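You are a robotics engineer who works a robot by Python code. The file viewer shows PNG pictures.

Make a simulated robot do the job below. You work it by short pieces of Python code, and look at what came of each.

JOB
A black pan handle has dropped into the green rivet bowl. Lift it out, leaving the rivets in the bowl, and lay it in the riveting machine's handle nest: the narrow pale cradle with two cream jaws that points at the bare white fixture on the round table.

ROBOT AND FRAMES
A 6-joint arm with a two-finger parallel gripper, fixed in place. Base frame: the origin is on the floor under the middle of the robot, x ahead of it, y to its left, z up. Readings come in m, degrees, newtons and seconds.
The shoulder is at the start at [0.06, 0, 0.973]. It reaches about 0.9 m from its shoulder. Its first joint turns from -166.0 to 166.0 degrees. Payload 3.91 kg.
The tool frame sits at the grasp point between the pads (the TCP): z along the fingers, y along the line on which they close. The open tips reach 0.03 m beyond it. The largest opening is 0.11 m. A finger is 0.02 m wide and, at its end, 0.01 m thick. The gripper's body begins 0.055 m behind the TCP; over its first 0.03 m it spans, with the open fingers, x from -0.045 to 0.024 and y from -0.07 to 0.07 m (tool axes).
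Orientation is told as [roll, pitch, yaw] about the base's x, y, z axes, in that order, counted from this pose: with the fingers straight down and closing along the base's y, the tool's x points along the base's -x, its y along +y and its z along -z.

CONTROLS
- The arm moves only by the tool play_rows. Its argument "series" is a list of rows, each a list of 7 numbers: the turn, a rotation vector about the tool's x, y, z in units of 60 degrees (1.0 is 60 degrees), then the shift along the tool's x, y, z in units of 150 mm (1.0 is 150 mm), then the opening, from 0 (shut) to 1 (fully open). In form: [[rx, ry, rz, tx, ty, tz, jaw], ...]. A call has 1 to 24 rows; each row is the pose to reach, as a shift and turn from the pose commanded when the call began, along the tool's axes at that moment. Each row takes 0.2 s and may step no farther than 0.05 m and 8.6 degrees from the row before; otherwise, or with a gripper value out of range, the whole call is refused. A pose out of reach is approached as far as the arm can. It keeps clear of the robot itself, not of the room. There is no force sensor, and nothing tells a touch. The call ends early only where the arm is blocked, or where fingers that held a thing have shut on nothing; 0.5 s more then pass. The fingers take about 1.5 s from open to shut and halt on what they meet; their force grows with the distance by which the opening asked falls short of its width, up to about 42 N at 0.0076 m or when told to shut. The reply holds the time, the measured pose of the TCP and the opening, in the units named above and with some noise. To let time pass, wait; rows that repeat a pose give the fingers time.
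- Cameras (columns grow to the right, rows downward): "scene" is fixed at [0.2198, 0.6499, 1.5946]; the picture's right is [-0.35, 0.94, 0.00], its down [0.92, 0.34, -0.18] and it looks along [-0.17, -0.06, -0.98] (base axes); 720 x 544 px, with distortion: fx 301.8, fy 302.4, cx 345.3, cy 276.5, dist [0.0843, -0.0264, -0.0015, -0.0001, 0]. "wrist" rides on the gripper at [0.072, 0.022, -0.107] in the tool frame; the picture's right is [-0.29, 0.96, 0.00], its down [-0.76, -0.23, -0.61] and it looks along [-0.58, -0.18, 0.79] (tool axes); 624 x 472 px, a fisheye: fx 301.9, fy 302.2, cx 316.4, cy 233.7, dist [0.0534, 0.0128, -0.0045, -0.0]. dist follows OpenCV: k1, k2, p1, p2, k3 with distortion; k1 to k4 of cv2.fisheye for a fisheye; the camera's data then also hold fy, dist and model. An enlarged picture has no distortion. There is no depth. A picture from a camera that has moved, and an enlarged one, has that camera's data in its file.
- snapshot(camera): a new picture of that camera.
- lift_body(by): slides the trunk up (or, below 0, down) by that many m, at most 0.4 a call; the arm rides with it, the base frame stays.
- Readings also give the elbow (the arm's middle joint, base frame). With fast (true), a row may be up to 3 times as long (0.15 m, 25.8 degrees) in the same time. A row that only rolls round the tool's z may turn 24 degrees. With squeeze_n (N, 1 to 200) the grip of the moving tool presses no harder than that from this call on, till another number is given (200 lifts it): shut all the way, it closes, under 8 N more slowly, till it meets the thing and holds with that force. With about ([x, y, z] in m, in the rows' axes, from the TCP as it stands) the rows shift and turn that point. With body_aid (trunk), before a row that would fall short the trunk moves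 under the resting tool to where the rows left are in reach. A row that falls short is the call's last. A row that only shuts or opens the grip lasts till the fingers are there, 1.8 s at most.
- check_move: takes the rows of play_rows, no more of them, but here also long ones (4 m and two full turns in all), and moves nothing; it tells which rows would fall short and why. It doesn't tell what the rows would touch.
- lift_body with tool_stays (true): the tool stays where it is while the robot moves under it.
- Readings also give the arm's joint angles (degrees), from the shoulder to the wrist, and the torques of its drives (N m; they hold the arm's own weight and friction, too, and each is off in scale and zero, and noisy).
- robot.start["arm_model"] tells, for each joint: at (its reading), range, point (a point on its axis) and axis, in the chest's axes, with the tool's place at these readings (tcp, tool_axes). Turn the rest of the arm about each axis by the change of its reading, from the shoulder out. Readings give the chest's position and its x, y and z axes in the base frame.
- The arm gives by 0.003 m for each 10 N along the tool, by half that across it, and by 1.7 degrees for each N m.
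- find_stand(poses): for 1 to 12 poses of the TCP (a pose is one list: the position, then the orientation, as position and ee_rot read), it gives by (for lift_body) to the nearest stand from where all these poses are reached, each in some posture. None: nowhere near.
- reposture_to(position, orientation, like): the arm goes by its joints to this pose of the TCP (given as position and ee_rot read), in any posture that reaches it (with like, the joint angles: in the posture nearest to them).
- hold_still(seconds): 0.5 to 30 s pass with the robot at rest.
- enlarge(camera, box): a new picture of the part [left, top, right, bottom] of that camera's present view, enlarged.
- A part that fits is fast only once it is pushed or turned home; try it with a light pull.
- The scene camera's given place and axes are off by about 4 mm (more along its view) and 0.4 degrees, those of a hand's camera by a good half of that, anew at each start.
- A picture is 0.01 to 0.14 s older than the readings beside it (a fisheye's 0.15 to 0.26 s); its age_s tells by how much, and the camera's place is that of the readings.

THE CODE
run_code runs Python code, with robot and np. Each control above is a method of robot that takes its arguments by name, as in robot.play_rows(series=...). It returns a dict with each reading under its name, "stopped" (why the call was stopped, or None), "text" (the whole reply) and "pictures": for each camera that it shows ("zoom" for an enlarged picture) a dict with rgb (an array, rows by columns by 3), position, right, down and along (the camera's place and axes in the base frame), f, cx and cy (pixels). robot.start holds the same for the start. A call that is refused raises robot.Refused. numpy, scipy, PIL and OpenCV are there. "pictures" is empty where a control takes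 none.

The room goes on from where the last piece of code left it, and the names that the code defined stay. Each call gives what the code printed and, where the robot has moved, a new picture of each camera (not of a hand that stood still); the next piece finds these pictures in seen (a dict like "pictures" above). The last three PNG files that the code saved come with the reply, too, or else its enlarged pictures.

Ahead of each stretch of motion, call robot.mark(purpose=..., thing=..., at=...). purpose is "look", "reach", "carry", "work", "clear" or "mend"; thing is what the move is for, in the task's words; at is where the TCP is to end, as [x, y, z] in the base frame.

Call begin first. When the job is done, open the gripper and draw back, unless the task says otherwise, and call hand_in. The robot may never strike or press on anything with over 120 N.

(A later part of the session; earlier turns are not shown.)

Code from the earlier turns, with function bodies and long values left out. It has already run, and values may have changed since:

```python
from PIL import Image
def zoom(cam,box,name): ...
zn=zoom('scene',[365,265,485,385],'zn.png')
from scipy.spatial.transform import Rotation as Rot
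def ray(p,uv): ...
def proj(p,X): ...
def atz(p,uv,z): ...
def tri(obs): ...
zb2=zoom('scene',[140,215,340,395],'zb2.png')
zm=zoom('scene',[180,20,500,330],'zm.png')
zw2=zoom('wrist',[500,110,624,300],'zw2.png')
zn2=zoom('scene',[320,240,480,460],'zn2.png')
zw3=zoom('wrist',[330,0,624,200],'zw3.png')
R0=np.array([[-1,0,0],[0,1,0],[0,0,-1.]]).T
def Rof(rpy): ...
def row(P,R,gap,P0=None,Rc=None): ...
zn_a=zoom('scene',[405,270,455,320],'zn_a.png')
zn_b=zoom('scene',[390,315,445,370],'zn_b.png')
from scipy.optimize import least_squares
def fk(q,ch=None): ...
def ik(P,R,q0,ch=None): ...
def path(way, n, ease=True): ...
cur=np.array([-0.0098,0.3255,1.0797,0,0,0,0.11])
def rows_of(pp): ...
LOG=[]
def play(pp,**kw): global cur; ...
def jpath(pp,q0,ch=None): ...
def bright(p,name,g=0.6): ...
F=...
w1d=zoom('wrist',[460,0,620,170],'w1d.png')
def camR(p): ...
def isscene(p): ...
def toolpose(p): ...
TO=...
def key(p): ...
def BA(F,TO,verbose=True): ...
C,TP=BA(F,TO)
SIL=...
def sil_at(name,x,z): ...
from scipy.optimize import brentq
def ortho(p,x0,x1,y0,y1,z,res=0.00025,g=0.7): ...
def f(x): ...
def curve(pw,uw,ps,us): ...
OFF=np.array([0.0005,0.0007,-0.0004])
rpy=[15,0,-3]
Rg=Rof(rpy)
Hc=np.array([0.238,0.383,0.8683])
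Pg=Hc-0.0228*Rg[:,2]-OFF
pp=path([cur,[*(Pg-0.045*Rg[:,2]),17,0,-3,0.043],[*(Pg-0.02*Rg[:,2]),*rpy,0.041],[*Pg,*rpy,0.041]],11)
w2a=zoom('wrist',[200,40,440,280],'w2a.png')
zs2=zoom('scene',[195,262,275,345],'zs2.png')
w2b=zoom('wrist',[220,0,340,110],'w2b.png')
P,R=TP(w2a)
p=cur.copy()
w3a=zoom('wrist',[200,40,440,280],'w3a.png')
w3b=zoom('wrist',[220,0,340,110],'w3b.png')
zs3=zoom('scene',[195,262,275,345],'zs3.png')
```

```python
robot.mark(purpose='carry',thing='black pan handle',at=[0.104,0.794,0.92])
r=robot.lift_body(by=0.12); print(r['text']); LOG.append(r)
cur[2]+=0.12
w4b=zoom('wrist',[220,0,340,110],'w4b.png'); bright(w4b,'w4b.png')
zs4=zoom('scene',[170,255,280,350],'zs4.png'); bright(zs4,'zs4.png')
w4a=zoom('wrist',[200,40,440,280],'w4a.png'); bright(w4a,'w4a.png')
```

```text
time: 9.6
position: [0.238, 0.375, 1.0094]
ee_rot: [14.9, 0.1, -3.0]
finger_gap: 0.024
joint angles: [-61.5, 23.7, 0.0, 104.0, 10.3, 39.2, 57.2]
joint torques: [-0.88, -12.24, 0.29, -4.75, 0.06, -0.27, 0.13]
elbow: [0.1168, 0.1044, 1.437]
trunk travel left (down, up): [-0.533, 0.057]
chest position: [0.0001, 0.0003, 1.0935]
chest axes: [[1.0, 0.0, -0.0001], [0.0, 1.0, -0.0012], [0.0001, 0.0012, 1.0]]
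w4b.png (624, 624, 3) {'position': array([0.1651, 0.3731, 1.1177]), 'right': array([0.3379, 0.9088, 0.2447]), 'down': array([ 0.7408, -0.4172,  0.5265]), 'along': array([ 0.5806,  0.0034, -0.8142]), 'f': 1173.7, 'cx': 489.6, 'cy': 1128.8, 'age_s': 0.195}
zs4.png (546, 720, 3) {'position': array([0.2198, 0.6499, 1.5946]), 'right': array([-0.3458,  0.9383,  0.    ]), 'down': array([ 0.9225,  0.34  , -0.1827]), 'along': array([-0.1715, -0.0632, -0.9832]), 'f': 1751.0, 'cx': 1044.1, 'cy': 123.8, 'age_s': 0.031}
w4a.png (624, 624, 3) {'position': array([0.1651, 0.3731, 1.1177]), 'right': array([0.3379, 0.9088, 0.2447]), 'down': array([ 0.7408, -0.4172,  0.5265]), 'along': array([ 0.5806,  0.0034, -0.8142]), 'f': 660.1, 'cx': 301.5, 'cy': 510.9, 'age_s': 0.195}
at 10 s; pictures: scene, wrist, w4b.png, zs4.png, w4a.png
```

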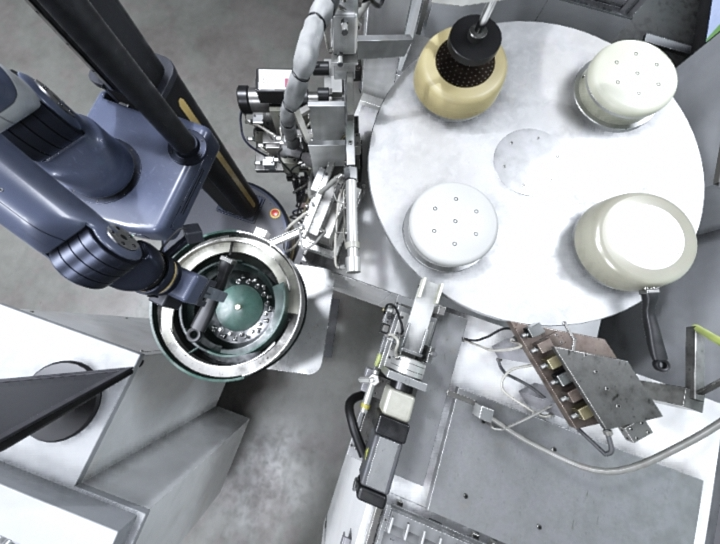

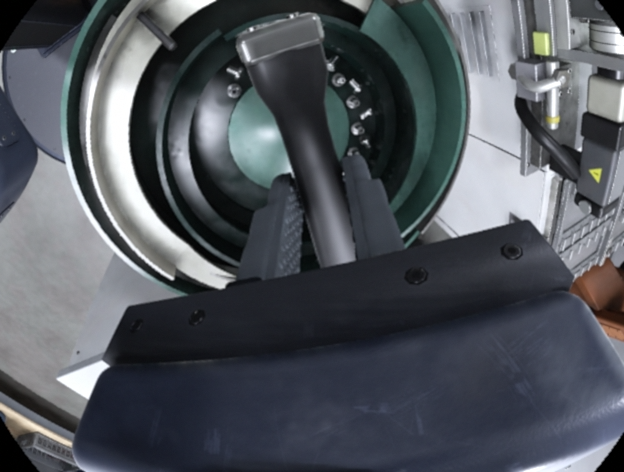

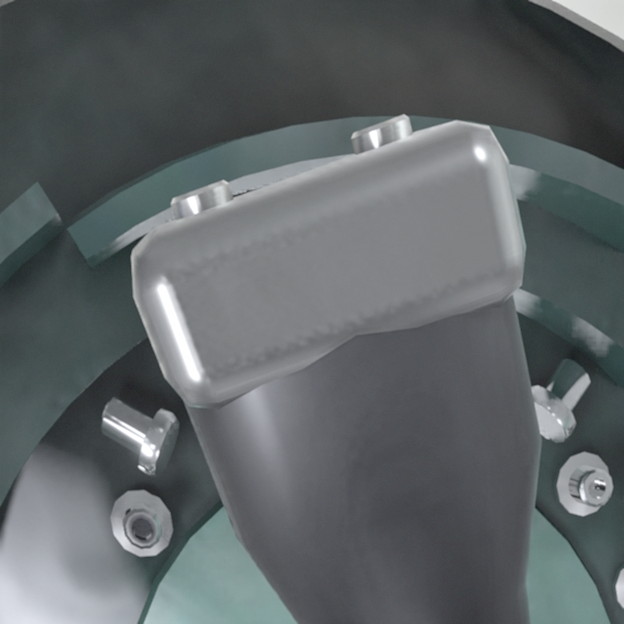

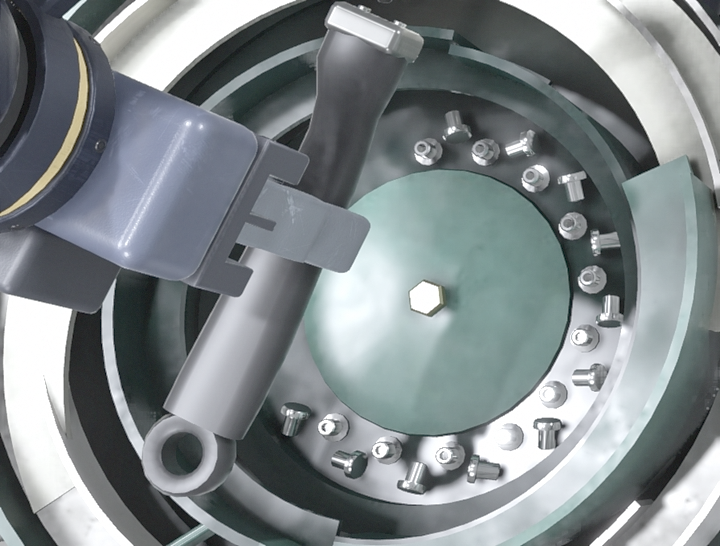

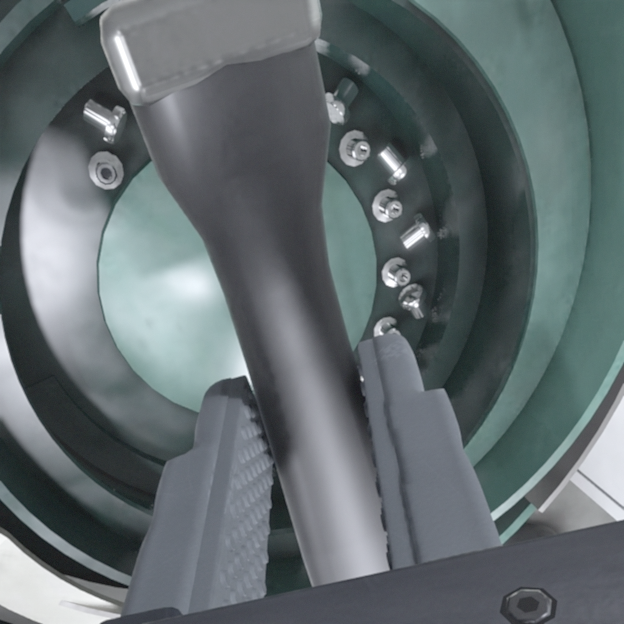

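```python
F['stud1']=F['stud1'][:2]+[(w2b,(192,184))];F['stud2']=F['stud2'][:2]+[(w2b,(372,117))];F['brtop']=F['brtop'][:2]+[(w2b,(329,252))]
C,TP=BA(F,TO)
MP={n:tri([(C(p),u) for p,u in F[n]])[0] for n in('stud1','stud2','brtop','ring')}
CL=[]
for x in np.arange(0.178,0.315,0.01):
    g=lambda z:(sil_at('sL',x,z)+sil_at('sR',x,z))-(sil_at('wL',x,z)+sil_at('wR',x,z))
    z=brentq(g,0.84,0.92); CL.append([x,(sil_at('sL',x,z)+sil_at('sR',x,z))/2,z])
CL=np.array(CL); H0=CL[6]
d=MP['ring']-MP['brtop']; yaw0=np.degrees(np.arctan2(d[1],d[0])); Rh0=Rot.from_euler('z',yaw0,degrees=True).as_matrix()
HM={n:Rh0.T@(v-H0) for n,v in MP.items()}; CLM=(CL-H0)@Rh0
print(H0,yaw0,{k:v.round(4) for k,v in HM.items()});print(CLM.round(4))
def fitH(obs,ptool,x0):
    P,R=TP(ptool)
    def f(x):
        Rh=Rot.from_euler('xyz',x[3:],degrees=True).as_matrix();r=[]
        for n,p,uv in obs:
            q=C(p);r.append(np.cross(x[:3]+Rh@HM[n]-q['position'],ray(q,uv))/(0.0008 if isscene(p) else 0.0003))
        t=R.T@(x[:3]-P); r.append([t[1]/0.0005,(t[2]-0.0223)/0.001,(t[0]+0.0007)/0.001])
        return np.concatenate(r)
    s=least_squares(f,x0,x_scale=[.001]*3+[1]*3);x=s.x
    Rh=Rot.from_euler('xyz',x[3:],degrees=True).as_matrix()
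    print('handle',x.round(4),'cost',s.cost,'in tool',(R.T@(x[:3]-P)).round(4))
    return x,R.T@(x[:3]-P),R.T@Rh
x4,tH,RH=fitH([('stud1',w4b,(201,191)),('stud2',w4b,(381,125)),('brtop',w4b,(338,262)),('stud1',zs4,(367,11)),('stud2',zs4,(398,24)),('brtop',zs4,(362,27)),('ring',zs4,(177,454))],w4b,[*(H0+[0,0,.12]),0,0,-3])
print('cyl fit',tri([(C(zw2),(263,154)),(C(zn2),(211,68)),(C(w1d),(163,137))]))
print('cyl root',tri([(C(zw3),(370,170)),(C(zm),(378,272))]))
print('tube top',tri([(C(zw3),(275,187)),(C(zm),(361,264))]))
print('track fitting',tri([(C(zw3),(152,492)),(C(zb2),(541,41))]))
```

```text
cost 18.19436126884365 scene [0.003  0.0005 0.0018] [ 0.09  0.09 -0.33] wrist [-0.0033 -0.0035  0.0013] [ 0.45 -0.1   0.07] g [ 0.0095  0.0012  0.0297  0.0055  0.0157 -0.0492  0.0079]
[[ 0.     -0.0002 -0.    ]
 [ 0.0003  0.0007  0.0002]
 [-0.0004 -0.0005 -0.0002]] [[-0.07 -0.03  0.05]
 [ 0.02  0.   -0.01]
 [-0.02  0.01 -0.01]]
stud1 [0.16   0.3785 0.8869] [0.0001 0.0002 0.0001]
stud2 [0.1607 0.3924 0.8875] [0.0001 0.0001 0.0001]
ring [0.3226 0.3764 0.8692] [0.0003 0.0003]
brtop [0.1671 0.3848 0.8953] [0.     0.0002 0.0002]
rA [0.2017 0.4275 0.8523] [0.0002 0.0001 0.0002]
rB [0.2202 0.4446 0.8516] [0.0001 0.0001 0.0001]
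rC [0.2445 0.4512 0.8511] [0.0003 0.0001 0.0003]
rE [0.3091 0.4174 0.8519] [0.0001 0.0001]
rF [0.2937 0.4377 0.8512] [0.0002 0.0002]
step [0.155  0.3687 0.8972] [0.0001 0.0003 0.0003]
lip1 [0.18   0.4561 0.8984] [0.0001 0.0001]
lip2 [0.1612 0.4761 0.8984] [0.0001 0.0001]
pin [0.143  0.3356 0.8999] [0.0002 0.0002 0.0001]
step2 [0.3414 0.4014 0.8938] [0.0002 0.0002]
nut [0.0665 0.3798 0.9051] [0.0005 0.0005]
screw [0.0579 0.7796 0.8735] [0.0003 0.0001 0.0003]
sa [0.2391 0.7692 0.85  ] [0.0004 0.0001 0.0005]
sb [0.1793 0.7691 0.8509] [0.0004 0.0004]
sc [0.1388 0.7699 0.8497] [0.0007 0.0004 0.0004]
screw2 [0.1274 0.7798 0.8727] [0.0007 0.0002 0.0006]
tri [0.4339 0.7753 0.9002] [0.0005 0.0006 0.0002]
[0.238      0.38150527 0.8683757 ] -3.092072173278911 {'stud1': array([-0.0777, -0.0072,  0.0185]), 'stud2': array([-0.0778,  0.0067,  0.0191]), 'brtop': array([-0.071 , -0.0005,  0.0269]), 'ring': array([ 0.0848, -0.0005,  0.0008])}
[[-0.0601  0.0002  0.0168]
 [-0.0501  0.0004  0.0134]
 [-0.0401  0.0002  0.0085]
 [-0.03   -0.      0.0043]
 [-0.02   -0.      0.0024]
 [-0.01   -0.0001  0.0011]
 [ 0.      0.      0.    ]
 [ 0.01    0.0004 -0.0009]
 [ 0.02    0.0004 -0.0014]
 [ 0.03    0.0002 -0.0021]
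 [ 0.0401  0.0001 -0.0025]
 [ 0.0501  0.0002 -0.003 ]
 [ 0.0601  0.0002 -0.0035]
 [ 0.0701  0.0005 -0.0036]]
handle [ 0.2385  0.3803  0.9874 -0.6659 -0.2203 -3.865 ] cost 3.44038615030454 in tool [-0.0012  0.0002  0.0218]
cyl fit (array([0.0835, 0.5894, 0.9035]), array([0.0008, 0.0006, 0.0011]))
cyl root (array([-0.1116,  0.5419,  0.94  ]), array([0.0016, 0.0016]))
tube top (array([-0.1234,  0.5135,  0.9209]), array([0.0026, 0.0026]))
track fitting (array([0.0226, 0.468 , 0.8926]), array([0.0004, 0.0004]))
at 10 s; pictures: none, as the robot has not moved
```

```python
chest=np.array([-0.0005,0.0005,1.0932])
def toolfor(H,tilt,hp=0,hy=0,gap=0):
    # tool pose with roll=tilt whose handle axis has pitch hp (tail down +) and yaw hy
    ax=Rot.from_euler('xyz',[0,hp,hy],degrees=True).apply([1,0,0])
    s=least_squares(lambda a:(Rof([tilt,*a])@RH)[:,0]-ax,[0,0]).x
    R=Rof([tilt,*s]); return np.r_[np.array(H)-R@tH,tilt,s,gap]
cab=curve(w1d,[(305,311),(328,291),(341,265),(322,236),(290,225)],zn,[(256,318),(258,290),(255,265),(243,225),(228,195),(210,180),(195,180)])
cab=np.vstack([cab,[0.123,0.729,0.892]])
tub=curve(w1d,[(275,342),(310,322),(350,317),(365,322),(345,348),(310,377),(283,391)],zn_b,[(75,195),(110,195),(145,225),(165,262),(160,310),(147,360),(148,400),(158,420)])
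def dens(c,n=60): 
    t=np.linspace(0,len(c)-1,n);return np.stack([np.interp(t,range(len(c)),c[:,i]) for i in range(3)],1)
def boxd(pts,lo,hi): return np.linalg.norm(np.maximum(0,np.maximum(np.array(lo)-pts,pts-np.array(hi))),axis=1).min()
def clear(p,obs,held=True):
    R=Rof(p[3:6]);t=(obs-p[:3])@R;g=max(p[6],0.024)/2
    d={'body':boxd(t,[-0.024,-0.07,-0.12],[0.024,0.07,-0.055]),'body2':boxd(t,[-0.045,-0.07,-0.15],[0.024,0.07,-0.075]),
       'fing':min(boxd(t,[-0.012,-g-0.022,-0.055],[0.012,g+0.022,0.0]),boxd(t,[-0.01,-g-0.014,0],[0.01,g+0.014,0.03]))}
    if held:
        h=(t-tH)@RH; d['handle']=boxd(h,[-0.079,-0.016,-0.012],[0.099,0.016,0.012])
    return {k:round(float(v)-0.003,3) for k,v in d.items()}
OBS=np.vstack([dens(cab),dens(tub)])
way=[cur,toolfor([0.205,0.54,1.02],22,0,-2),toolfor([0.135,0.70,1.02],29,0,-0.5),toolfor([0.108,0.765,1.008],31.5),toolfor([0.103,0.797,0.978],31.5),toolfor([0.103,0.8035,0.935],31.5)]
pp=path(way,20)
q=LOG[-1]['joint angles']
for p in list(pp)+[toolfor([0.103,0.8035,0.90],t) for t in (31.5,30.5,29.5)]:
    q,e=ik(p[:3],Rof(p[3:6]),q); print(p.round(3),q.round(0),round(e,4),clear(p,OBS))
print(robot.check_move(series=rows_of(list(pp)+[toolfor([0.103,0.8035,0.90],30.5)]))['text'])
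```

```text
(305, 311) [256. 316.] [0.1821 0.7675 0.9239] [0.0001 0.0001]
(328, 291) [257. 298.] [0.175  0.7634 0.9362] [0.0001 0.0001]
(341, 265) [256. 270.] [0.1633 0.7577 0.9412] [0. 0.]
(322, 236) [242. 223.] [0.1436 0.7468 0.9294] [0. 0.]
(290, 225) [226. 193.] [0.1303 0.7374 0.9124] [0. 0.]
(275, 342) [152. 238.] [0.1951 0.7622 0.9107] [0.0001 0.0001]
(310, 322) [108. 195.] [0.1901 0.7464 0.9361] [0.0006 0.0006]
(350, 317) [ 75. 195.] [0.1942 0.7363 0.9615] [0. 0.]
(365, 322) [165. 262.] [0.2009 0.7574 0.9648] [0. 0.]
(345, 348) [156. 324.] [0.2132 0.7608 0.9575] [0.0001 0.0001]
(310, 377) [148. 393.] [0.2269 0.7667 0.9396] [0. 0.]
(283, 391) [158. 420.] [0.2323 0.7737 0.9212] [0.0006 0.0006]
[ 0.237  0.379  1.012 15.132  0.006 -2.957  0.   ] [-62.  24.   0. 103.  10.  39.  58.] 0.0 {'body': 0.324, 'body2': 0.337, 'fing': 0.324, 'handle': 0.33}
[ 0.236  0.388  1.014 15.525  0.025 -2.83   0.   ] [-63.  25.  -0. 102.  10.  40.  58.] 0.0 {'body': 0.318, 'body2': 0.331, 'fing': 0.316, 'handle': 0.321}
[ 0.234  0.402  1.018 16.166  0.055 -2.626  0.   ] [-64.  26.   0. 100.  10.  40.  59.] 0.0 {'body': 0.307, 'body2': 0.321, 'fing': 0.302, 'handle': 0.307}
[ 0.231  0.421  1.023 17.037  0.091 -2.353  0.   ] [-65.  27.   0.  97.  10.  41.  61.] 0.0 {'body': 0.294, 'body2': 0.308, 'fing': 0.283, 'handle': 0.289}
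[ 0.226  0.445  1.029 18.111  0.13  -2.027  0.   ] [-67.  28.  -0.  94.  10.  41.  62.] 0.0 {'body': 0.277, 'body2': 0.292, 'fing': 0.26, 'handle': 0.266}
[ 0.22   0.473  1.034 19.357  0.166 -1.663  0.   ] [-69.  31.  -0.  89.  10.  42.  64.] 0.0 {'body': 0.259, 'body2': 0.275, 'fing': 0.233, 'handle': 0.239}
[ 0.212  0.504  1.039 20.739  0.191 -1.282  0.   ] [-71.  33.  -0.  85.   9.  43.  66.] 0.0 {'body': 0.239, 'body2': 0.256, 'fing': 0.204, 'handle': 0.21}
[ 0.202  0.537  1.04  22.219  0.199 -0.904  0.   ] [-73.  36.   0.  80.   9.  43.  68.] 0.0 {'body': 0.218, 'body2': 0.236, 'fing': 0.173, 'handle': 0.178}
[ 0.19   0.571  1.04  23.77   0.185 -0.54   0.   ] [-75.  40.  -0.  74.   9.  43.  71.] 0.0 {'body': 0.197, 'body2': 0.217, 'fing': 0.141, 'handle': 0.145}
[ 0.174  0.606  1.04  25.348  0.155 -0.195  0.   ] [-78.  44.  -0.  68.   8.  44.  73.] 0.0 {'body': 0.18, 'body2': 0.2, 'fing': 0.111, 'handle': 0.113}
[ 0.157  0.64   1.04  26.894  0.118  0.127  0.   ] [-80.  48.  -0.  61.   7.  45.  76.] 0.0 {'body': 0.166, 'body2': 0.185, 'fing': 0.088, 'handle': 0.083}
[ 0.141  0.674  1.039 28.353  0.084  0.426  0.   ] [-82.  52.   0.  54.   6.  46.  79.] 0.0 {'body': 0.153, 'body2': 0.17, 'fing': 0.078, 'handle': 0.058}
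[ 0.126  0.706  1.038 29.797  0.056  0.721  0.   ] [-84.  57.  -0.  46.   5.  48.  81.] 0.0 {'body': 0.14, 'body2': 0.155, 'fing': 0.075, 'handle': 0.046}
[ 0.112  0.737  1.032 31.182  0.03   0.998  0.   ] [-85.  62.   0.  38.   4.  50.  82.] 0.0 {'body': 0.125, 'body2': 0.137, 'fing': 0.066, 'handle': 0.033}
[ 0.105  0.762  1.022 31.5    0.025  1.061  0.   ] [-86.  68.  -0.  28.   3.  53.  84.] 0.0 {'body': 0.11, 'body2': 0.118, 'fing': 0.058, 'handle': 0.021}
[ 0.102  0.783  1.002 31.5    0.025  1.061  0.   ] [-86.  75.   0.  18.   3.  57.  84.] 0.0 {'body': 0.09, 'body2': 0.093, 'fing': 0.052, 'handle': 0.022}
[ 0.102  0.789  0.984 31.5    0.025  1.061  0.   ] [-86.  78.  -0.  15.   3.  56.  84.] 0.0 {'body': 0.078, 'body2': 0.077, 'fing': 0.045, 'handle': 0.022}
[ 0.102  0.791  0.968 31.5    0.025  1.061  0.   ] [-86.  79.  -0.  14.   3.  56.  84.] 0.0 {'body': 0.063, 'body2': 0.066, 'fing': 0.036, 'handle': 0.022}
[ 0.102  0.792  0.957 31.5    0.025  1.061  0.   ] [-86.  80.   0.  14.   3.  55.  84.] 0.0 {'body': 0.054, 'body2': 0.059, 'fing': 0.032, 'handle': 0.02}
[ 0.102  0.792  0.953 31.5    0.025  1.061  0.   ] [-86.  80.  -0.  14.   3.  54.  84.] 0.0 {'body': 0.051, 'body2': 0.057, 'fing': 0.03, 'handle': 0.019}
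[ 0.102  0.792  0.918 31.5    0.025  1.061  0.   ] [-86.  83.  -0.  15.   3.  51.  84.] 0.0 {'body': 0.024, 'body2': 0.037, 'fing': 0.019, 'handle': 0.02}
[ 0.102  0.792  0.919 30.5    0.043  1.061  0.   ] [-86.  84.  -0.  12.   3.  54.  84.] 0.0 {'body': 0.025, 'body2': 0.037, 'fing': 0.019, 'handle': 0.02}
[ 0.102  0.793  0.919 29.5    0.062  1.06   0.   ] [-86.  86.   0.   9.   3.  56.  84.] 0.0 {'body': 0.025, 'body2': 0.037, 'fing': 0.02, 'handle': 0.02}
every row is in reach
at 10 s; pictures: scene, wrist
```

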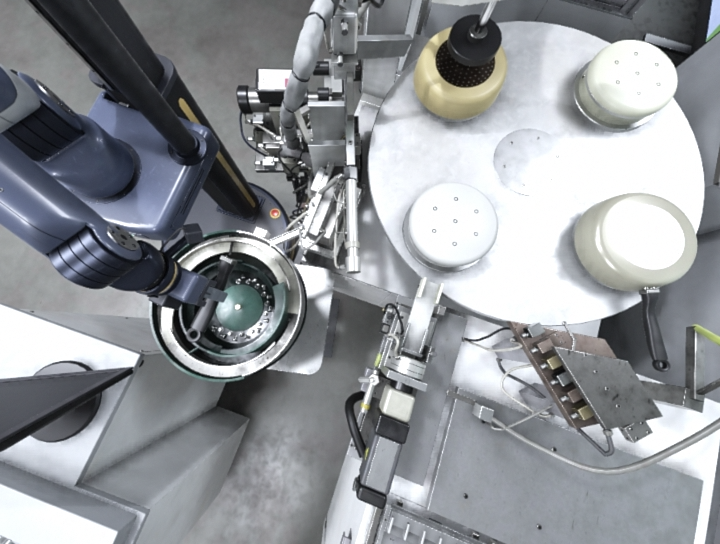

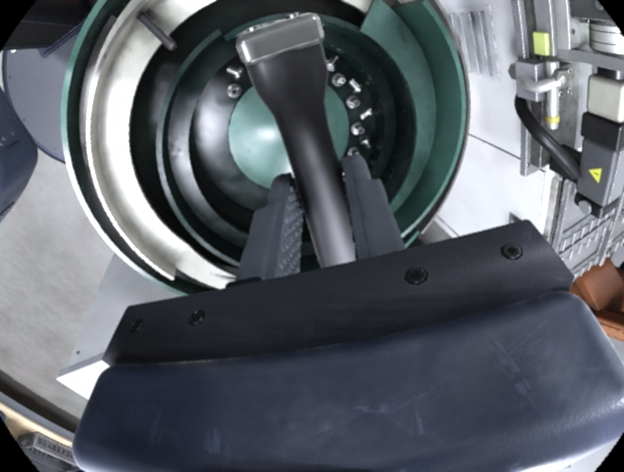

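```python
way=[cur,toolfor([0.205,0.54,1.018],22,0,-2),toolfor([0.135,0.70,1.02],28.5,0,-0.5),toolfor([0.108,0.765,1.01],30.5),toolfor([0.103,0.797,0.98],30.5),toolfor([0.103,0.8035,0.932],30.5)]
pp=path(way,21)
robot.mark(purpose='carry',thing='black pan handle',at=[0.102,0.792,0.918])
r=play(pp)
W5=robot.snapshot(camera='wrist')['pictures']['wrist']
w5b=zoom('wrist',[220,0,340,110],'w5b.png')
zs5=zoom('scene',[365,265,485,385],'zs5.png')
w5a=zoom('wrist',[150,0,440,290],'w5a.png')
```

```text
time: 14.8
position: [0.1005, 0.7928, 0.9494]
ee_rot: [30.5, 0.1, 0.9]
finger_gap: 0.024
joint angles: [-86.3, 80.5, 0.0, 13.6, 2.9, 55.4, 84.4]
joint torques: [-0.74, -26.54, 0.29, -6.97, 0.1, -0.78, 0.11]
elbow: [0.0835, 0.3529, 1.1826]
joints allow a turn about the tool's z of: [80.0, -250.0]
trunk travel left (down, up): [-0.533, 0.057]
chest position: [-0.0004, 0.002, 1.0932]
chest axes: [[1.0, 0.0, 0.0002], [0.0, 1.0, -0.0023], [-0.0002, 0.0023, 1.0]]
commanded [ 0.1021  0.7923  0.9507 30.5     0.043   1.0605  0.    ]
w5b.png (624, 624, 3) {'position': array([0.0305, 0.7552, 1.053 ]), 'right': array([0.2778, 0.8292, 0.4852]), 'down': array([ 0.7678, -0.4951,  0.4066]), 'along': array([ 0.5773,  0.2596, -0.7742]), 'f': 1173.7, 'cx': 489.6, 'cy': 1128.8, 'age_s': 0.166}
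zs5.png (546, 720, 3) {'position': array([0.2198, 0.6499, 1.5946]), 'right': array([-0.3458,  0.9383,  0.    ]), 'down': array([ 0.9225,  0.34  , -0.1827]), 'along': array([-0.1715, -0.0632, -0.9832]), 'f': 1388.1, 'cx': -1.1, 'cy': 52.7, 'age_s': 0.035}
w5a.png (624, 624, 3) {'position': array([0.0305, 0.7552, 1.053 ]), 'right': array([0.2778, 0.8292, 0.4852]), 'down': array([ 0.7678, -0.4951,  0.4066]), 'along': array([ 0.5773,  0.2596, -0.7742]), 'f': 495.4, 'cx': 365.5, 'cy': 517.4, 'age_s': 0.166}
at 15 s; pictures: scene, wrist, w5b.png, zs5.png, w5a.png
```

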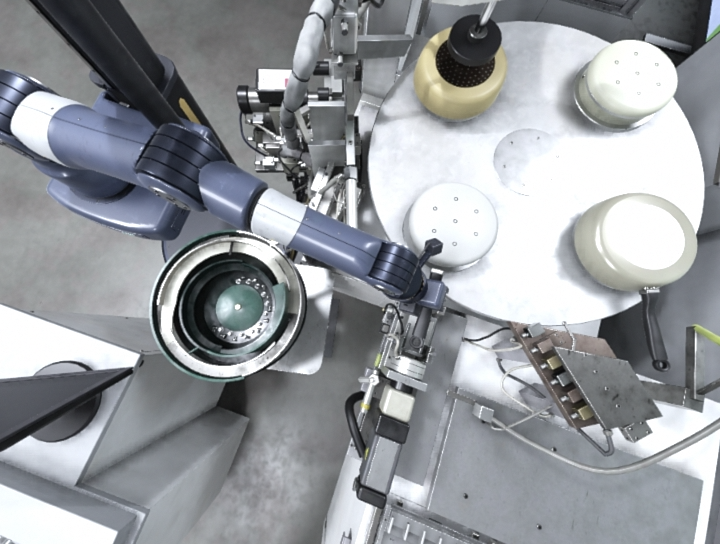

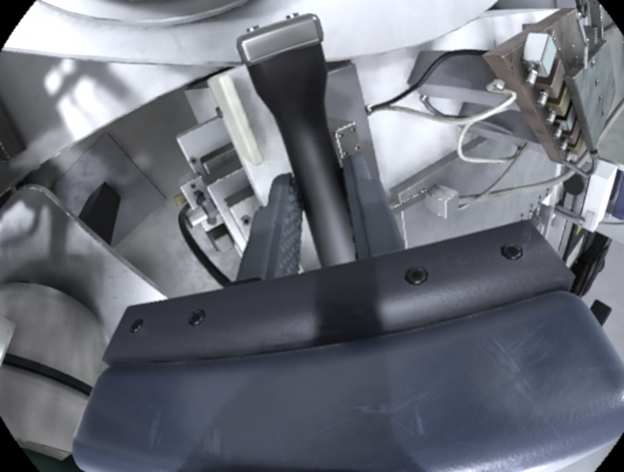

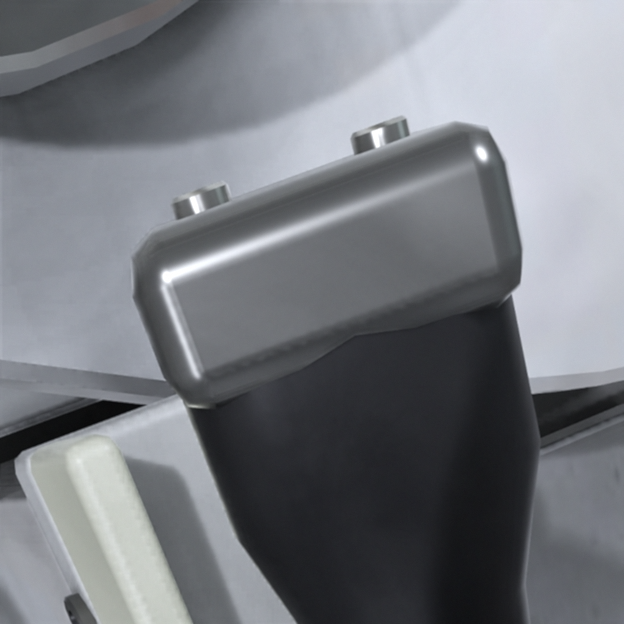

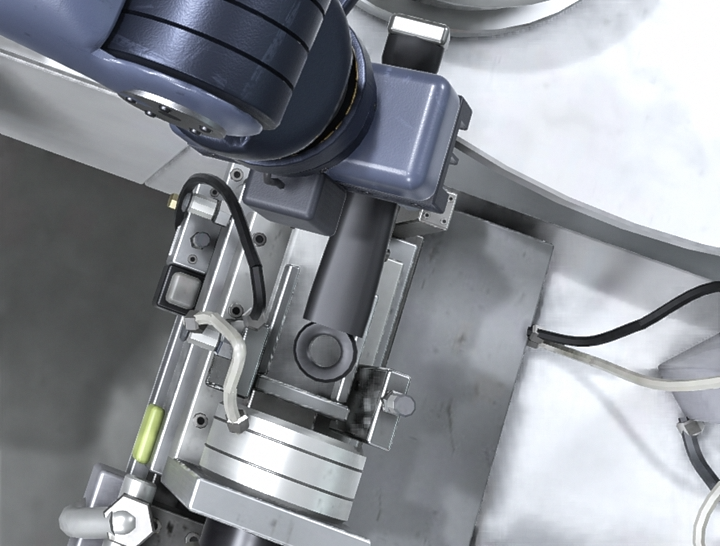

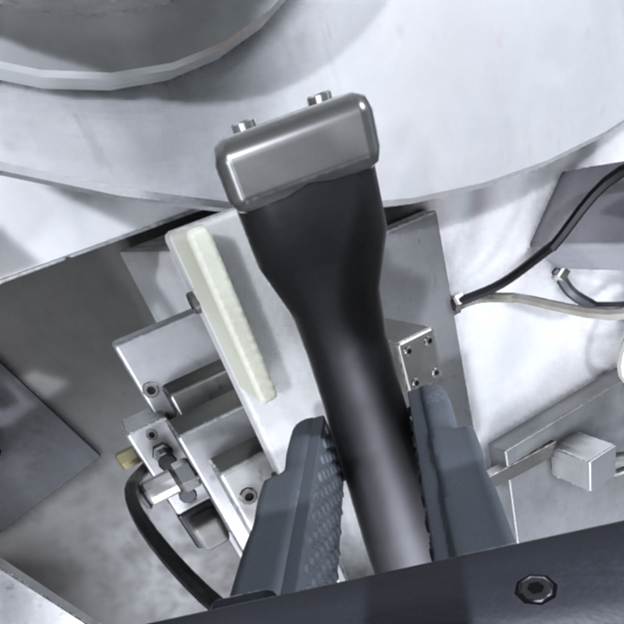

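```python
F['screw']=F['screw'][:3]+[(w5a,(193,301))]
F['sc']=F['sc'][:3]+[(w5a,(249,493))]
F['b1']=[(w5a,(408,350)),(zn_a,(474,406))]
F['b2']=[(w5a,(428,339)),(zn_a,(516,420))]
F['b3']=[(w5a,(436,373)),(zn_a,(500,473))]
F['sd']=[(w5a,(151,388)),(zn_a,(5,361)),(w1d,(126,271))]
F['jf']=[(w5b,(92,445)),(zn_a,(312,82))]
F['jr']=[(w5a,(266,396)),(zn_a,(248,291))]
C,TP=BA(F,TO)
zs5a=zoom('scene',[410,255,460,305],'zs5a.png')
zs5b=zoom('scene',[390,315,445,370],'zs5b.png')
x5,tH5,RH5=fitH([('stud1',w5b,(201,192)),('stud2',w5b,(380,126)),('brtop',w5b,(337,263)),('brtop',zs5,(418,28)),('ring',zs5,(324,351))],w5b,[0.103,0.8035,0.932,15,0,0])
print(TP(w5b)[0], Rot.from_matrix(RH5.T@RH).as_rotvec(degrees=True))
print('plate corner',tri([(C(w5b),(22,455)),(C(zn_a),(270,99))]))
```

```text
cost 20.25048576394768 scene [0.0032 0.0008 0.0026] [ 0.11  0.09 -0.35] wrist [-0.0033 -0.0035  0.0012] [ 0.49 -0.08  0.05] g [ 0.0095  0.0012  0.0297  0.0055  0.016  -0.0494  0.008 ]
[[-0.0001 -0.0002  0.    ]
 [ 0.     -0.0001  0.    ]
 [ 0.0003  0.0008  0.0002]
 [-0.0004 -0.0004 -0.0002]] [[-0.06 -0.03  0.05]
 [-0.   -0.    0.02]
 [ 0.02  0.01 -0.01]
 [-0.03  0.   -0.02]]
stud1 [0.16   0.3786 0.8865] [0.0001 0.0002 0.0001]
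stud2 [0.1607 0.3925 0.8871] [0.0001 0.0001 0.0001]
ring [0.3228 0.3765 0.869 ] [0.0003 0.0003]
brtop [0.1671 0.3849 0.8949] [0.     0.0002 0.0002]
rA [0.2017 0.4277 0.8519] [0.0002 0.0001 0.0002]
rB [0.2202 0.4448 0.8512] [0.     0.0001 0.0001]
rC [0.2446 0.4514 0.8507] [0.0003 0.0001 0.0003]
rE [0.3093 0.4175 0.8516] [0.0001 0.0001]
rF [0.2939 0.4378 0.8509] [0.0002 0.0002]
step [0.155  0.3688 0.8969] [0.0001 0.0002 0.0002]
lip1 [0.18   0.4563 0.8981] [0. 0.]
lip2 [0.1612 0.4764 0.8981] [0.0001 0.0001]
pin [0.143  0.3357 0.8996] [0.0002 0.0002 0.0002]
step2 [0.3416 0.4015 0.8936] [0.0002 0.0002]
nut [0.0663 0.3799 0.9049] [0.0004 0.0004]
screw [0.0575 0.7807 0.8727] [0.0005 0.0003 0.0003 0.0005]
sa [0.2392 0.7699 0.8493] [0.0005 0.     0.0005]
sb [0.1793 0.7698 0.8501] [0.0004 0.0004]
sc [0.1388 0.7706 0.8491] [0.0007 0.0004 0.0003 0.0002]
screw2 [0.1273 0.7805 0.872 ] [0.0008 0.0003 0.0006]
tri [0.4344 0.7761 0.8996] [0.0006 0.0006 0.0003]
b1 [0.093  0.8373 0.8996] [0. 0.]
b2 [0.0928 0.8465 0.8991] [0.0001 0.0001]
b3 [0.1049 0.8459 0.9009] [0.0002 0.0002]
sd [0.0989 0.7579 0.7745] [0.0001 0.0002 0.0002]
jf [0.0386 0.7851 0.9007] [0.0004 0.0004]
jr [0.0859 0.7852 0.899 ] [0.0004 0.0004]
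zs5a.png (546, 720, 3) {'position': array([0.2198, 0.6499, 1.5946]), 'right': array([-0.3458,  0.9383,  0.    ]), 'down': array([ 0.9225,  0.34  , -0.1827]), 'along': array([-0.1715, -0.0632, -0.9832]), 'f': 3316.7, 'cx': -617.8, 'cy': 234.6, 'age_s': 0.035}
zs5b.png (546, 720, 3) {'position': array([0.2198, 0.6499, 1.5946]), 'right': array([-0.3458,  0.9383,  0.    ]), 'down': array([ 0.9225,  0.34  , -0.1827]), 'along': array([-0.1715, -0.0632, -0.9832]), 'f': 3025.8, 'cx': -357.4, 'cy': -382.0, 'age_s': 0.035}
handle [ 0.1026  0.802   0.9302 14.6885  0.8246  0.4927] cost 1.320631439894636 in tool [-0.0007  0.0001  0.0222]
[0.10204357 0.79065245 0.94933218] [ 0.25872868 -1.01259166 -0.32955818]
plate corner (array([0.0379, 0.7828, 0.8718]), array([0.0002, 0.0002]))
at 15 s; pictures: zs5a.png, zs5b.png
```

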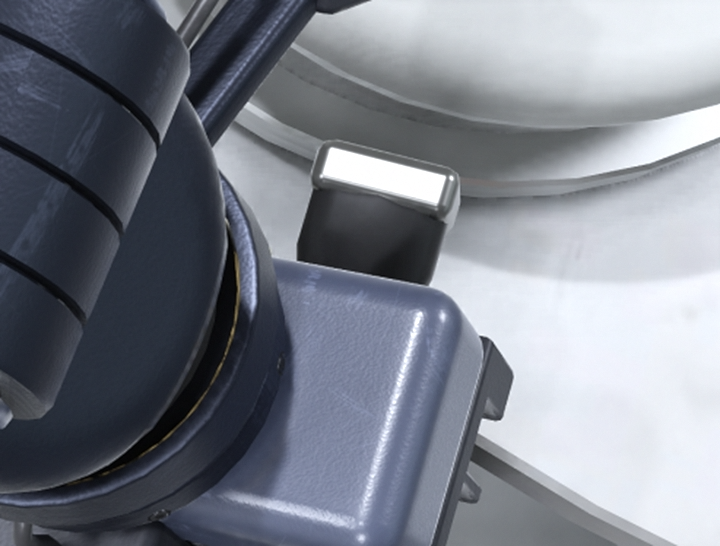

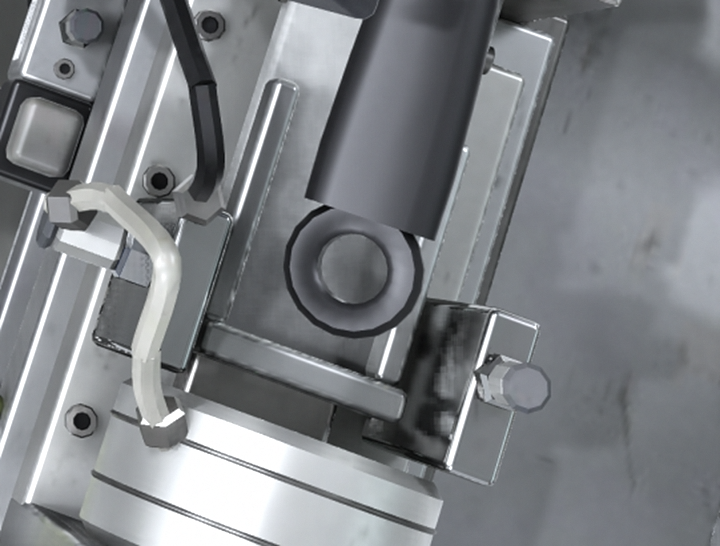

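```python
a=C(zn_a);b=C(zn_b)
print('near jaw',atz(a,(312,82),0.9),atz(a,(248,291),0.9));print('far jaw',atz(a,(499,147),0.9),atz(a,(436,360),0.9))
print('inner tops',atz(a,(295,185),0.9),atz(a,(454,252),0.9))
for z in (0.874,0.876,0.878,0.88,0.882):
    print(z,'far jaw foot',atz(a,(424,262),z).round(4),'rear foot',atz(a,(405,374),z).round(4),'plate front',atz(a,(390,139),z).round(4),'far edge',atz(a,(385,470),z).round(4),'near jaw foot w',atz(C(w5b),(60,525),z).round(4),'s',atz(a,(243,200),z).round(4))
print('rear top',atz(a,(435,365),0.9))
for z in (0.884,0.888,0.892,0.896,0.9):
    print(z,'rails',atz(b,(284,86),z).round(4),atz(b,(456,148),z).round(4),atz(b,(222,316),z).round(4),atz(b,(391,378),z).round(4),'stop',atz(b,(208,320),z).round(4),atz(b,(404,391),z).round(4))
print('rail side view',tri([(C(zw3),(541,511)),(b,(282,82))]))
```

```text
near jaw [0.03847647 0.78483455 0.9       ] [0.08605674 0.78533576 0.9       ]
far jaw [0.03837416 0.82647308 0.9       ] [0.0865276  0.82692934 0.9       ]
inner tops [0.06101169 0.78799161 0.9       ] [0.06326144 0.82391989 0.9       ]
0.874 far jaw foot [0.0617 0.8248 0.874 ] rear foot [0.0867 0.828  0.874 ] plate front [0.038  0.8098 0.874 ] far edge [0.1081 0.83   0.874 ] near jaw foot w [0.0463 0.7832 0.874 ] s [0.0621 0.7833 0.874 ]
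0.876 far jaw foot [0.0621 0.8243 0.876 ] rear foot [0.0871 0.8275 0.876 ] plate front [0.0385 0.8094 0.876 ] far edge [0.1085 0.8295 0.876 ] near jaw foot w [0.0461 0.7829 0.876 ] s [0.0625 0.7829 0.876 ]
0.878 far jaw foot [0.0626 0.8239 0.878 ] rear foot [0.0874 0.827  0.878 ] plate front [0.039 0.809 0.878] far edge [0.1088 0.829  0.878 ] near jaw foot w [0.046  0.7825 0.878 ] s [0.063  0.7826 0.878 ]
0.88 far jaw foot [0.063  0.8234 0.88  ] rear foot [0.0878 0.8265 0.88  ] plate front [0.0395 0.8085 0.88  ] far edge [0.1091 0.8285 0.88  ] near jaw foot w [0.0459 0.7822 0.88  ] s [0.0634 0.7822 0.88  ]
0.882 far jaw foot [0.0635 0.8229 0.882 ] rear foot [0.0882 0.8261 0.882 ] plate front [0.04   0.8081 0.882 ] far edge [0.1094 0.828  0.882 ] near jaw foot w [0.0457 0.7819 0.882 ] s [0.0639 0.7819 0.882 ]
rear top [0.08760992 0.82703477 0.9       ]
0.884 rails [0.1506 0.7854 0.884 ] [0.1506 0.8273 0.884 ] [0.2053 0.7878 0.884 ] [0.2054 0.8285 0.884 ] stop [0.2073 0.7851 0.884 ] [0.2071 0.8322 0.884 ]
0.888 rails [0.151  0.7846 0.888 ] [0.151  0.8263 0.888 ] [0.2054 0.7871 0.888 ] [0.2054 0.8275 0.888 ] stop [0.2074 0.7843 0.888 ] [0.2072 0.8312 0.888 ]
0.892 rails [0.1514 0.7839 0.892 ] [0.1514 0.8253 0.892 ] [0.2055 0.7863 0.892 ] [0.2055 0.8265 0.892 ] stop [0.2075 0.7836 0.892 ] [0.2073 0.8302 0.892 ]
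0.896 rails [0.1518 0.7831 0.896 ] [0.1518 0.8243 0.896 ] [0.2056 0.7855 0.896 ] [0.2056 0.8255 0.896 ] stop [0.2075 0.7828 0.896 ] [0.2074 0.8291 0.896 ]
0.9 rails [0.1522 0.7824 0.9   ] [0.1522 0.8233 0.9   ] [0.2057 0.7848 0.9   ] [0.2057 0.8245 0.9   ] stop [0.2076 0.7821 0.9   ] [0.2075 0.8281 0.9   ]
rail side view (array([0.1428, 0.7869, 0.9023]), array([0.0104, 0.0104]))
at 15 s; pictures: none, as the robot has not moved
```

```python
P5,R5=TP(w5b)
dP=cur[:3]-P5; dA=cur[3:6]-Rot.from_matrix(R5@R0.T).as_euler('xyz',degrees=True); print(dP,dA)
tH,RH=tH5,RH5
def cmdfor(H,tilt,hp,hy,gap=0):
    p=toolfor(H,tilt,hp,hy,gap);p[:3]+=dP;p[3:6]+=dA;return p
pp=path([cur,cmdfor([0.1036,0.8055,0.914],30.5,2.3,-0.3),cmdfor([0.1038,0.8055,0.8972],30.5,2.8,-0.3)],8)
q=LOG[-1]['joint angles']
for p in pp:
    q,e=ik(p[:3],Rof(p[3:6]),q); print(p.round(4),q.round(0),round(e,4),clear(p,OBS))
t=robot.check_move(series=rows_of(pp))['text'];print(t)
if t.startswith('every'):
    robot.mark(purpose='carry',thing='black pan handle',at=[float(v) for v in pp[-1][:3]])
    r=play(pp)
    w6b=zoom('wrist',[220,0,340,110],'w6b.png')
    zs6a=zoom('scene',[410,255,460,305],'zs6a.png')
    zs6b=zoom('scene',[390,315,445,370],'zs6b.png')
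    w6a=zoom('wrist',[150,0,440,290],'w6a.png')
    Image.fromarray(w6b['rgb']).save('w6b_.png')
```

```text
[0.00001928 0.00163907 0.0013506 ] [0.09447533 0.06830455 0.08494534]
[ 0.1022  0.7927  0.9496 30.5103  0.1822  0.9736  0.    ] [-86.  82.  -0.  11.   3.  57.  84.] 0.0 {'body': 0.049, 'body2': 0.055, 'fing': 0.03, 'handle': 0.018}
[ 0.1026  0.7937  0.9465 30.5386  0.558   0.7361  0.    ] [-86.  83.  -0.  10.   3.  57.  85.] 0.0 {'body': 0.045, 'body2': 0.053, 'fing': 0.029, 'handle': 0.018}
[ 0.103   0.795   0.9415 30.5736  1.0467  0.4424  0.    ] [-86.  84.   0.   9.   4.  57.  85.] 0.0 {'body': 0.04, 'body2': 0.05, 'fing': 0.028, 'handle': 0.018}
[ 0.1034  0.7957  0.9354 30.5941  1.4706  0.2702  0.    ] [-86.  84.   0.   9.   4.  57.  85.] 0.0 {'body': 0.035, 'body2': 0.046, 'fing': 0.026, 'handle': 0.018}
[ 0.1036  0.7957  0.9289 30.5945  1.7518  0.2667  0.    ] [-86.  85.  -0.   9.   4.  56.  85.] 0.0 {'body': 0.03, 'body2': 0.043, 'fing': 0.024, 'handle': 0.02}
[ 0.1037  0.7957  0.9231 30.5945  1.9331  0.2668  0.    ] [-86.  85.   0.   9.   5.  56.  85.] 0.0 {'body': 0.025, 'body2': 0.037, 'fing': 0.022, 'handle': 0.023}
[ 0.1038  0.7957  0.9191 30.5945  2.0047  0.2669  0.    ] [-86.  86.  -0.   9.   5.  55.  84.] 0.0 {'body': 0.022, 'body2': 0.034, 'fing': 0.02, 'handle': 0.024}
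[ 0.1038  0.7957  0.9176 30.5945  2.0177  0.267   0.    ] [-86.  86.  -0.   9.   5.  55.  84.] 0.0 {'body': 0.021, 'body2': 0.033, 'fing': 0.02, 'handle': 0.025}
every row is in reach
time: 16.7
position: [0.1042, 0.7956, 0.9166]
ee_rot: [30.6, 2.0, 0.4]
finger_gap: 0.024
joint angles: [-85.8, 84.5, 0.0, 11.1, 5.1, 54.2, 84.0]
joint torques: [-0.48, -27.12, 0.3, -6.91, 0.17, -0.81, 0.09]
elbow: [0.0838, 0.3573, 1.16]
joints allow a turn about the tool's z of: [80.0, -250.0]
trunk travel left (down, up): [-0.533, 0.057]
chest position: [-0.0004, 0.0021, 1.0932]
chest axes: [[1.0, 0.0, 0.0002], [0.0, 1.0, -0.0024], [-0.0002, 0.0024, 1.0]]
commanded [ 0.1038  0.7957  0.9176 30.5945  2.0177  0.267   0.    ]
w6b.png (624, 624, 3) {'position': array([0.0357, 0.759 , 1.0239]), 'right': array([0.3024, 0.8266, 0.4745]), 'down': array([ 0.7778, -0.5019,  0.3784]), 'along': array([ 0.5509,  0.2546, -0.7948]), 'f': 1173.7, 'cx': 489.6, 'cy': 1128.8, 'age_s': 0.177}
zs6a.png (546, 720, 3) {'position': array([0.2198, 0.6499, 1.5946]), 'right': array([-0.3458,  0.9383,  0.    ]), 'down': array([ 0.9225,  0.34  , -0.1827]), 'along': array([-0.1715, -0.0632, -0.9832]), 'f': 3316.7, 'cx': -617.8, 'cy': 234.6, 'age_s': 0.046}
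zs6b.png (546, 720, 3) {'position': array([0.2198, 0.6499, 1.5946]), 'right': array([-0.3458,  0.9383,  0.    ]), 'down': array([ 0.9225,  0.34  , -0.1827]), 'along': array([-0.1715, -0.0632, -0.9832]), 'f': 3025.8, 'cx': -357.4, 'cy': -382.0, 'age_s': 0.046}
w6a.png (624, 624, 3) {'position': array([0.0357, 0.759 , 1.0239]), 'right': array([0.3024, 0.8266, 0.4745]), 'down': array([ 0.7778, -0.5019,  0.3784]), 'along': array([ 0.5509,  0.2546, -0.7948]), 'f': 495.4, 'cx': 365.5, 'cy': 517.4, 'age_s': 0.177}
at 17 s; pictures: scene, wrist, zs6b.png, w6a.png, w6b_.png
```

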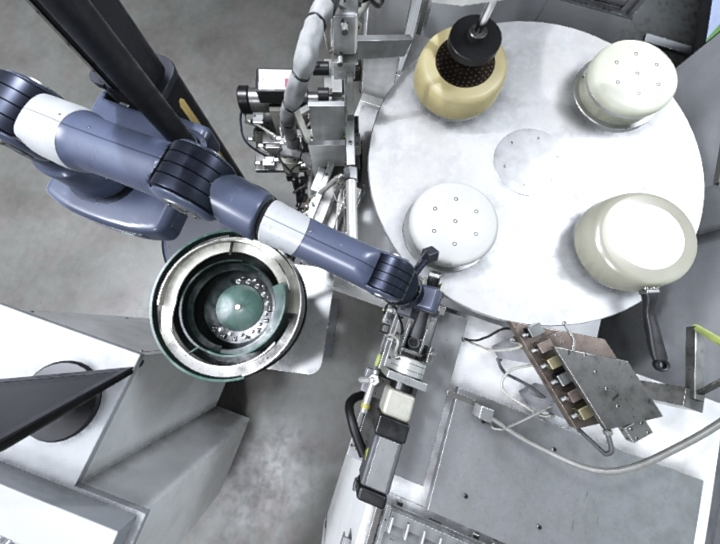

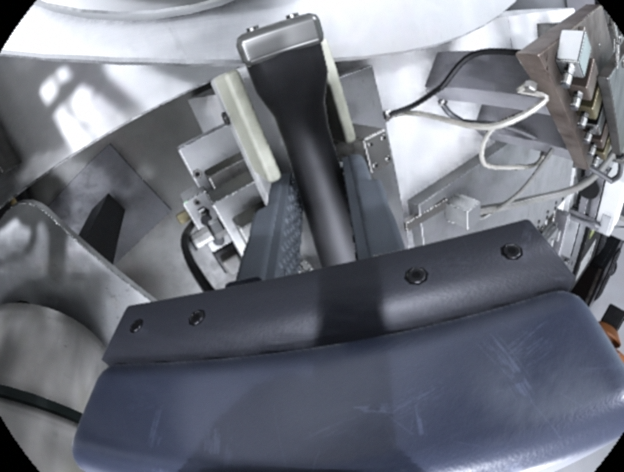

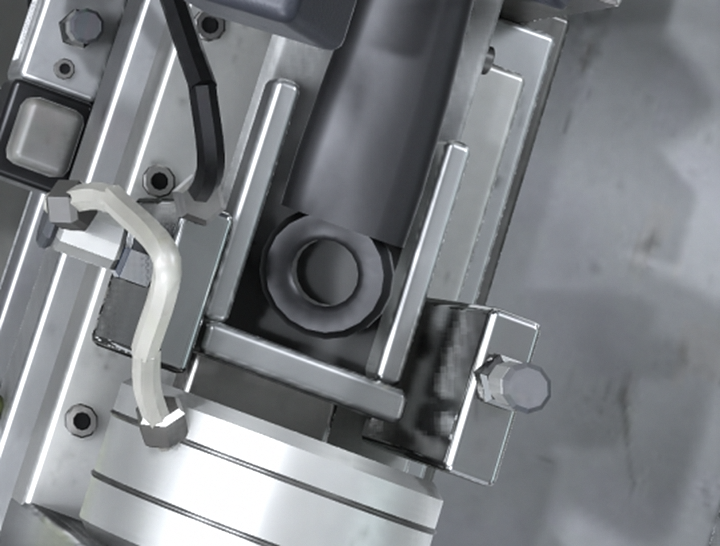

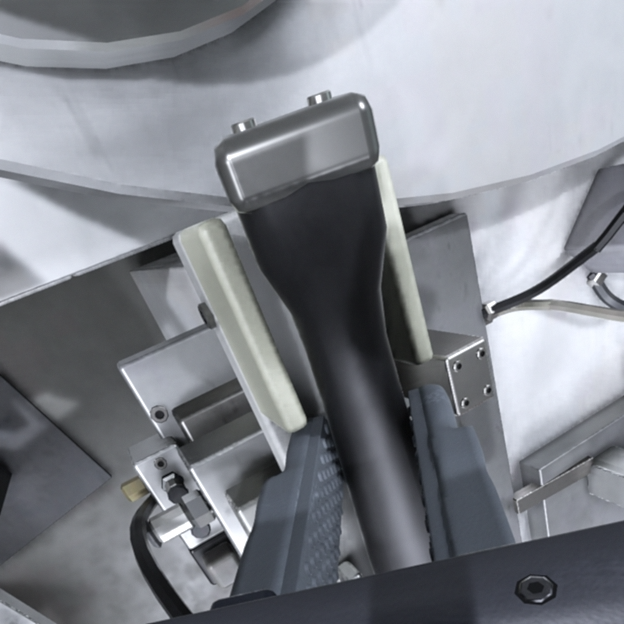

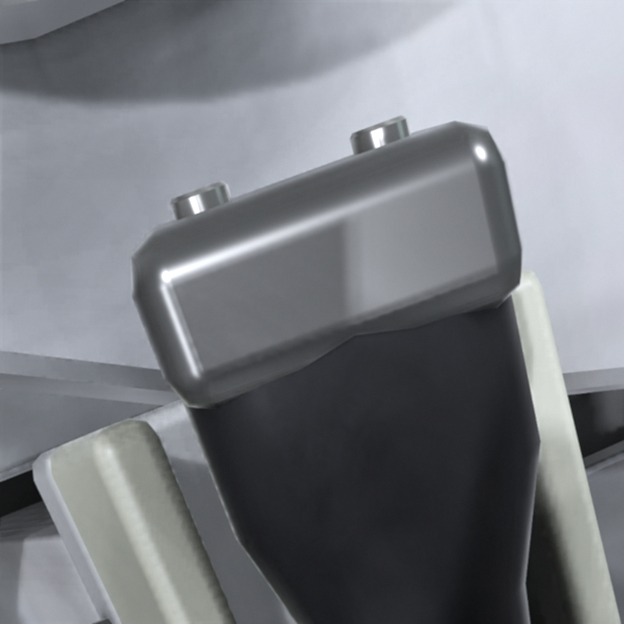

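```python
x6,_,_=fitH([('stud1',w6b,(200,192)),('stud2',w6b,(379,126)),('brtop',w6b,(337,263)),('ring',zs6b,(327,272))],w6b,[0.103,0.8035,0.9,15,0,0])
assert abs(x6[1]-0.8058)<0.003 and abs(x6[2]-0.897)<0.003
pp=[]
for g,dz in [(0.027,0.0),(0.0305,0.0008),(0.034,0.0017),(0.0375,0.0027),(0.041,0.0037),(0.0445,0.005)]:
    p=cur.copy();p[2]+=dz;p[6]=g;pp.append(p)
robot.mark(purpose='clear',thing='black pan handle',at=[0.13,0.60,1.10])
r=play(pp)
zs7b=zoom('scene',[390,315,445,370],'zs7b.png')
w7a=zoom('wrist',[150,0,440,290],'w7a.png')
w7b=zoom('wrist',[220,0,340,110],'w7b.png')
```

```text
handle [ 0.1037  0.8054  0.8983 13.5921  2.4306  0.1106] cost 0.20702264897552025 in tool [-0.0008  0.0001  0.0225]
time: 18.2
position: [0.1044, 0.7947, 0.9209]
ee_rot: [30.5, 2.1, 0.6]
finger_gap: 0.0447
joint angles: [-85.7, 84.0, 0.0, 11.2, 5.3, 54.5, 83.9]
joint torques: [-0.01, -26.61, 0.27, -6.78, 0.09, -0.67, 0.09]
elbow: [0.0876, 0.3598, 1.1627]
joints allow a turn about the tool's z of: [80.0, -250.0]
trunk travel left (down, up): [-0.533, 0.057]
chest position: [-0.0004, 0.002, 1.0932]
chest axes: [[1.0, 0.0, 0.0002], [0.0, 1.0, -0.0023], [-0.0002, 0.0023, 1.0]]
commanded [ 0.1038  0.7957  0.9226 30.5945  2.0177  0.267   0.0445]
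zs7b.png (546, 720, 3) {'position': array([0.2198, 0.6499, 1.5946]), 'right': array([-0.3458,  0.9383,  0.    ]), 'down': array([ 0.9225,  0.34  , -0.1827]), 'along': array([-0.1715, -0.0632, -0.9832]), 'f': 3025.8, 'cx': -357.4, 'cy': -382.0, 'age_s': 0.047}
w7a.png (624, 624, 3) {'position': array([0.0358, 0.7603, 1.0282]), 'right': array([0.3009, 0.8268, 0.4752]), 'down': array([ 0.7779, -0.501 ,  0.3793]), 'along': array([ 0.5517,  0.2555, -0.7939]), 'f': 495.4, 'cx': 365.5, 'cy': 517.4, 'age_s': 0.178}
w7b.png (624, 624, 3) {'position': array([0.0358, 0.7603, 1.0282]), 'right': array([0.3009, 0.8268, 0.4752]), 'down': array([ 0.7779, -0.501 ,  0.3793]), 'along': array([ 0.5517,  0.2555, -0.7939]), 'f': 1173.7, 'cx': 489.6, 'cy': 1128.8, 'age_s': 0.178}
at 18 s; pictures: scene, wrist, zs7b.png, w7a.png, w7b.png
```

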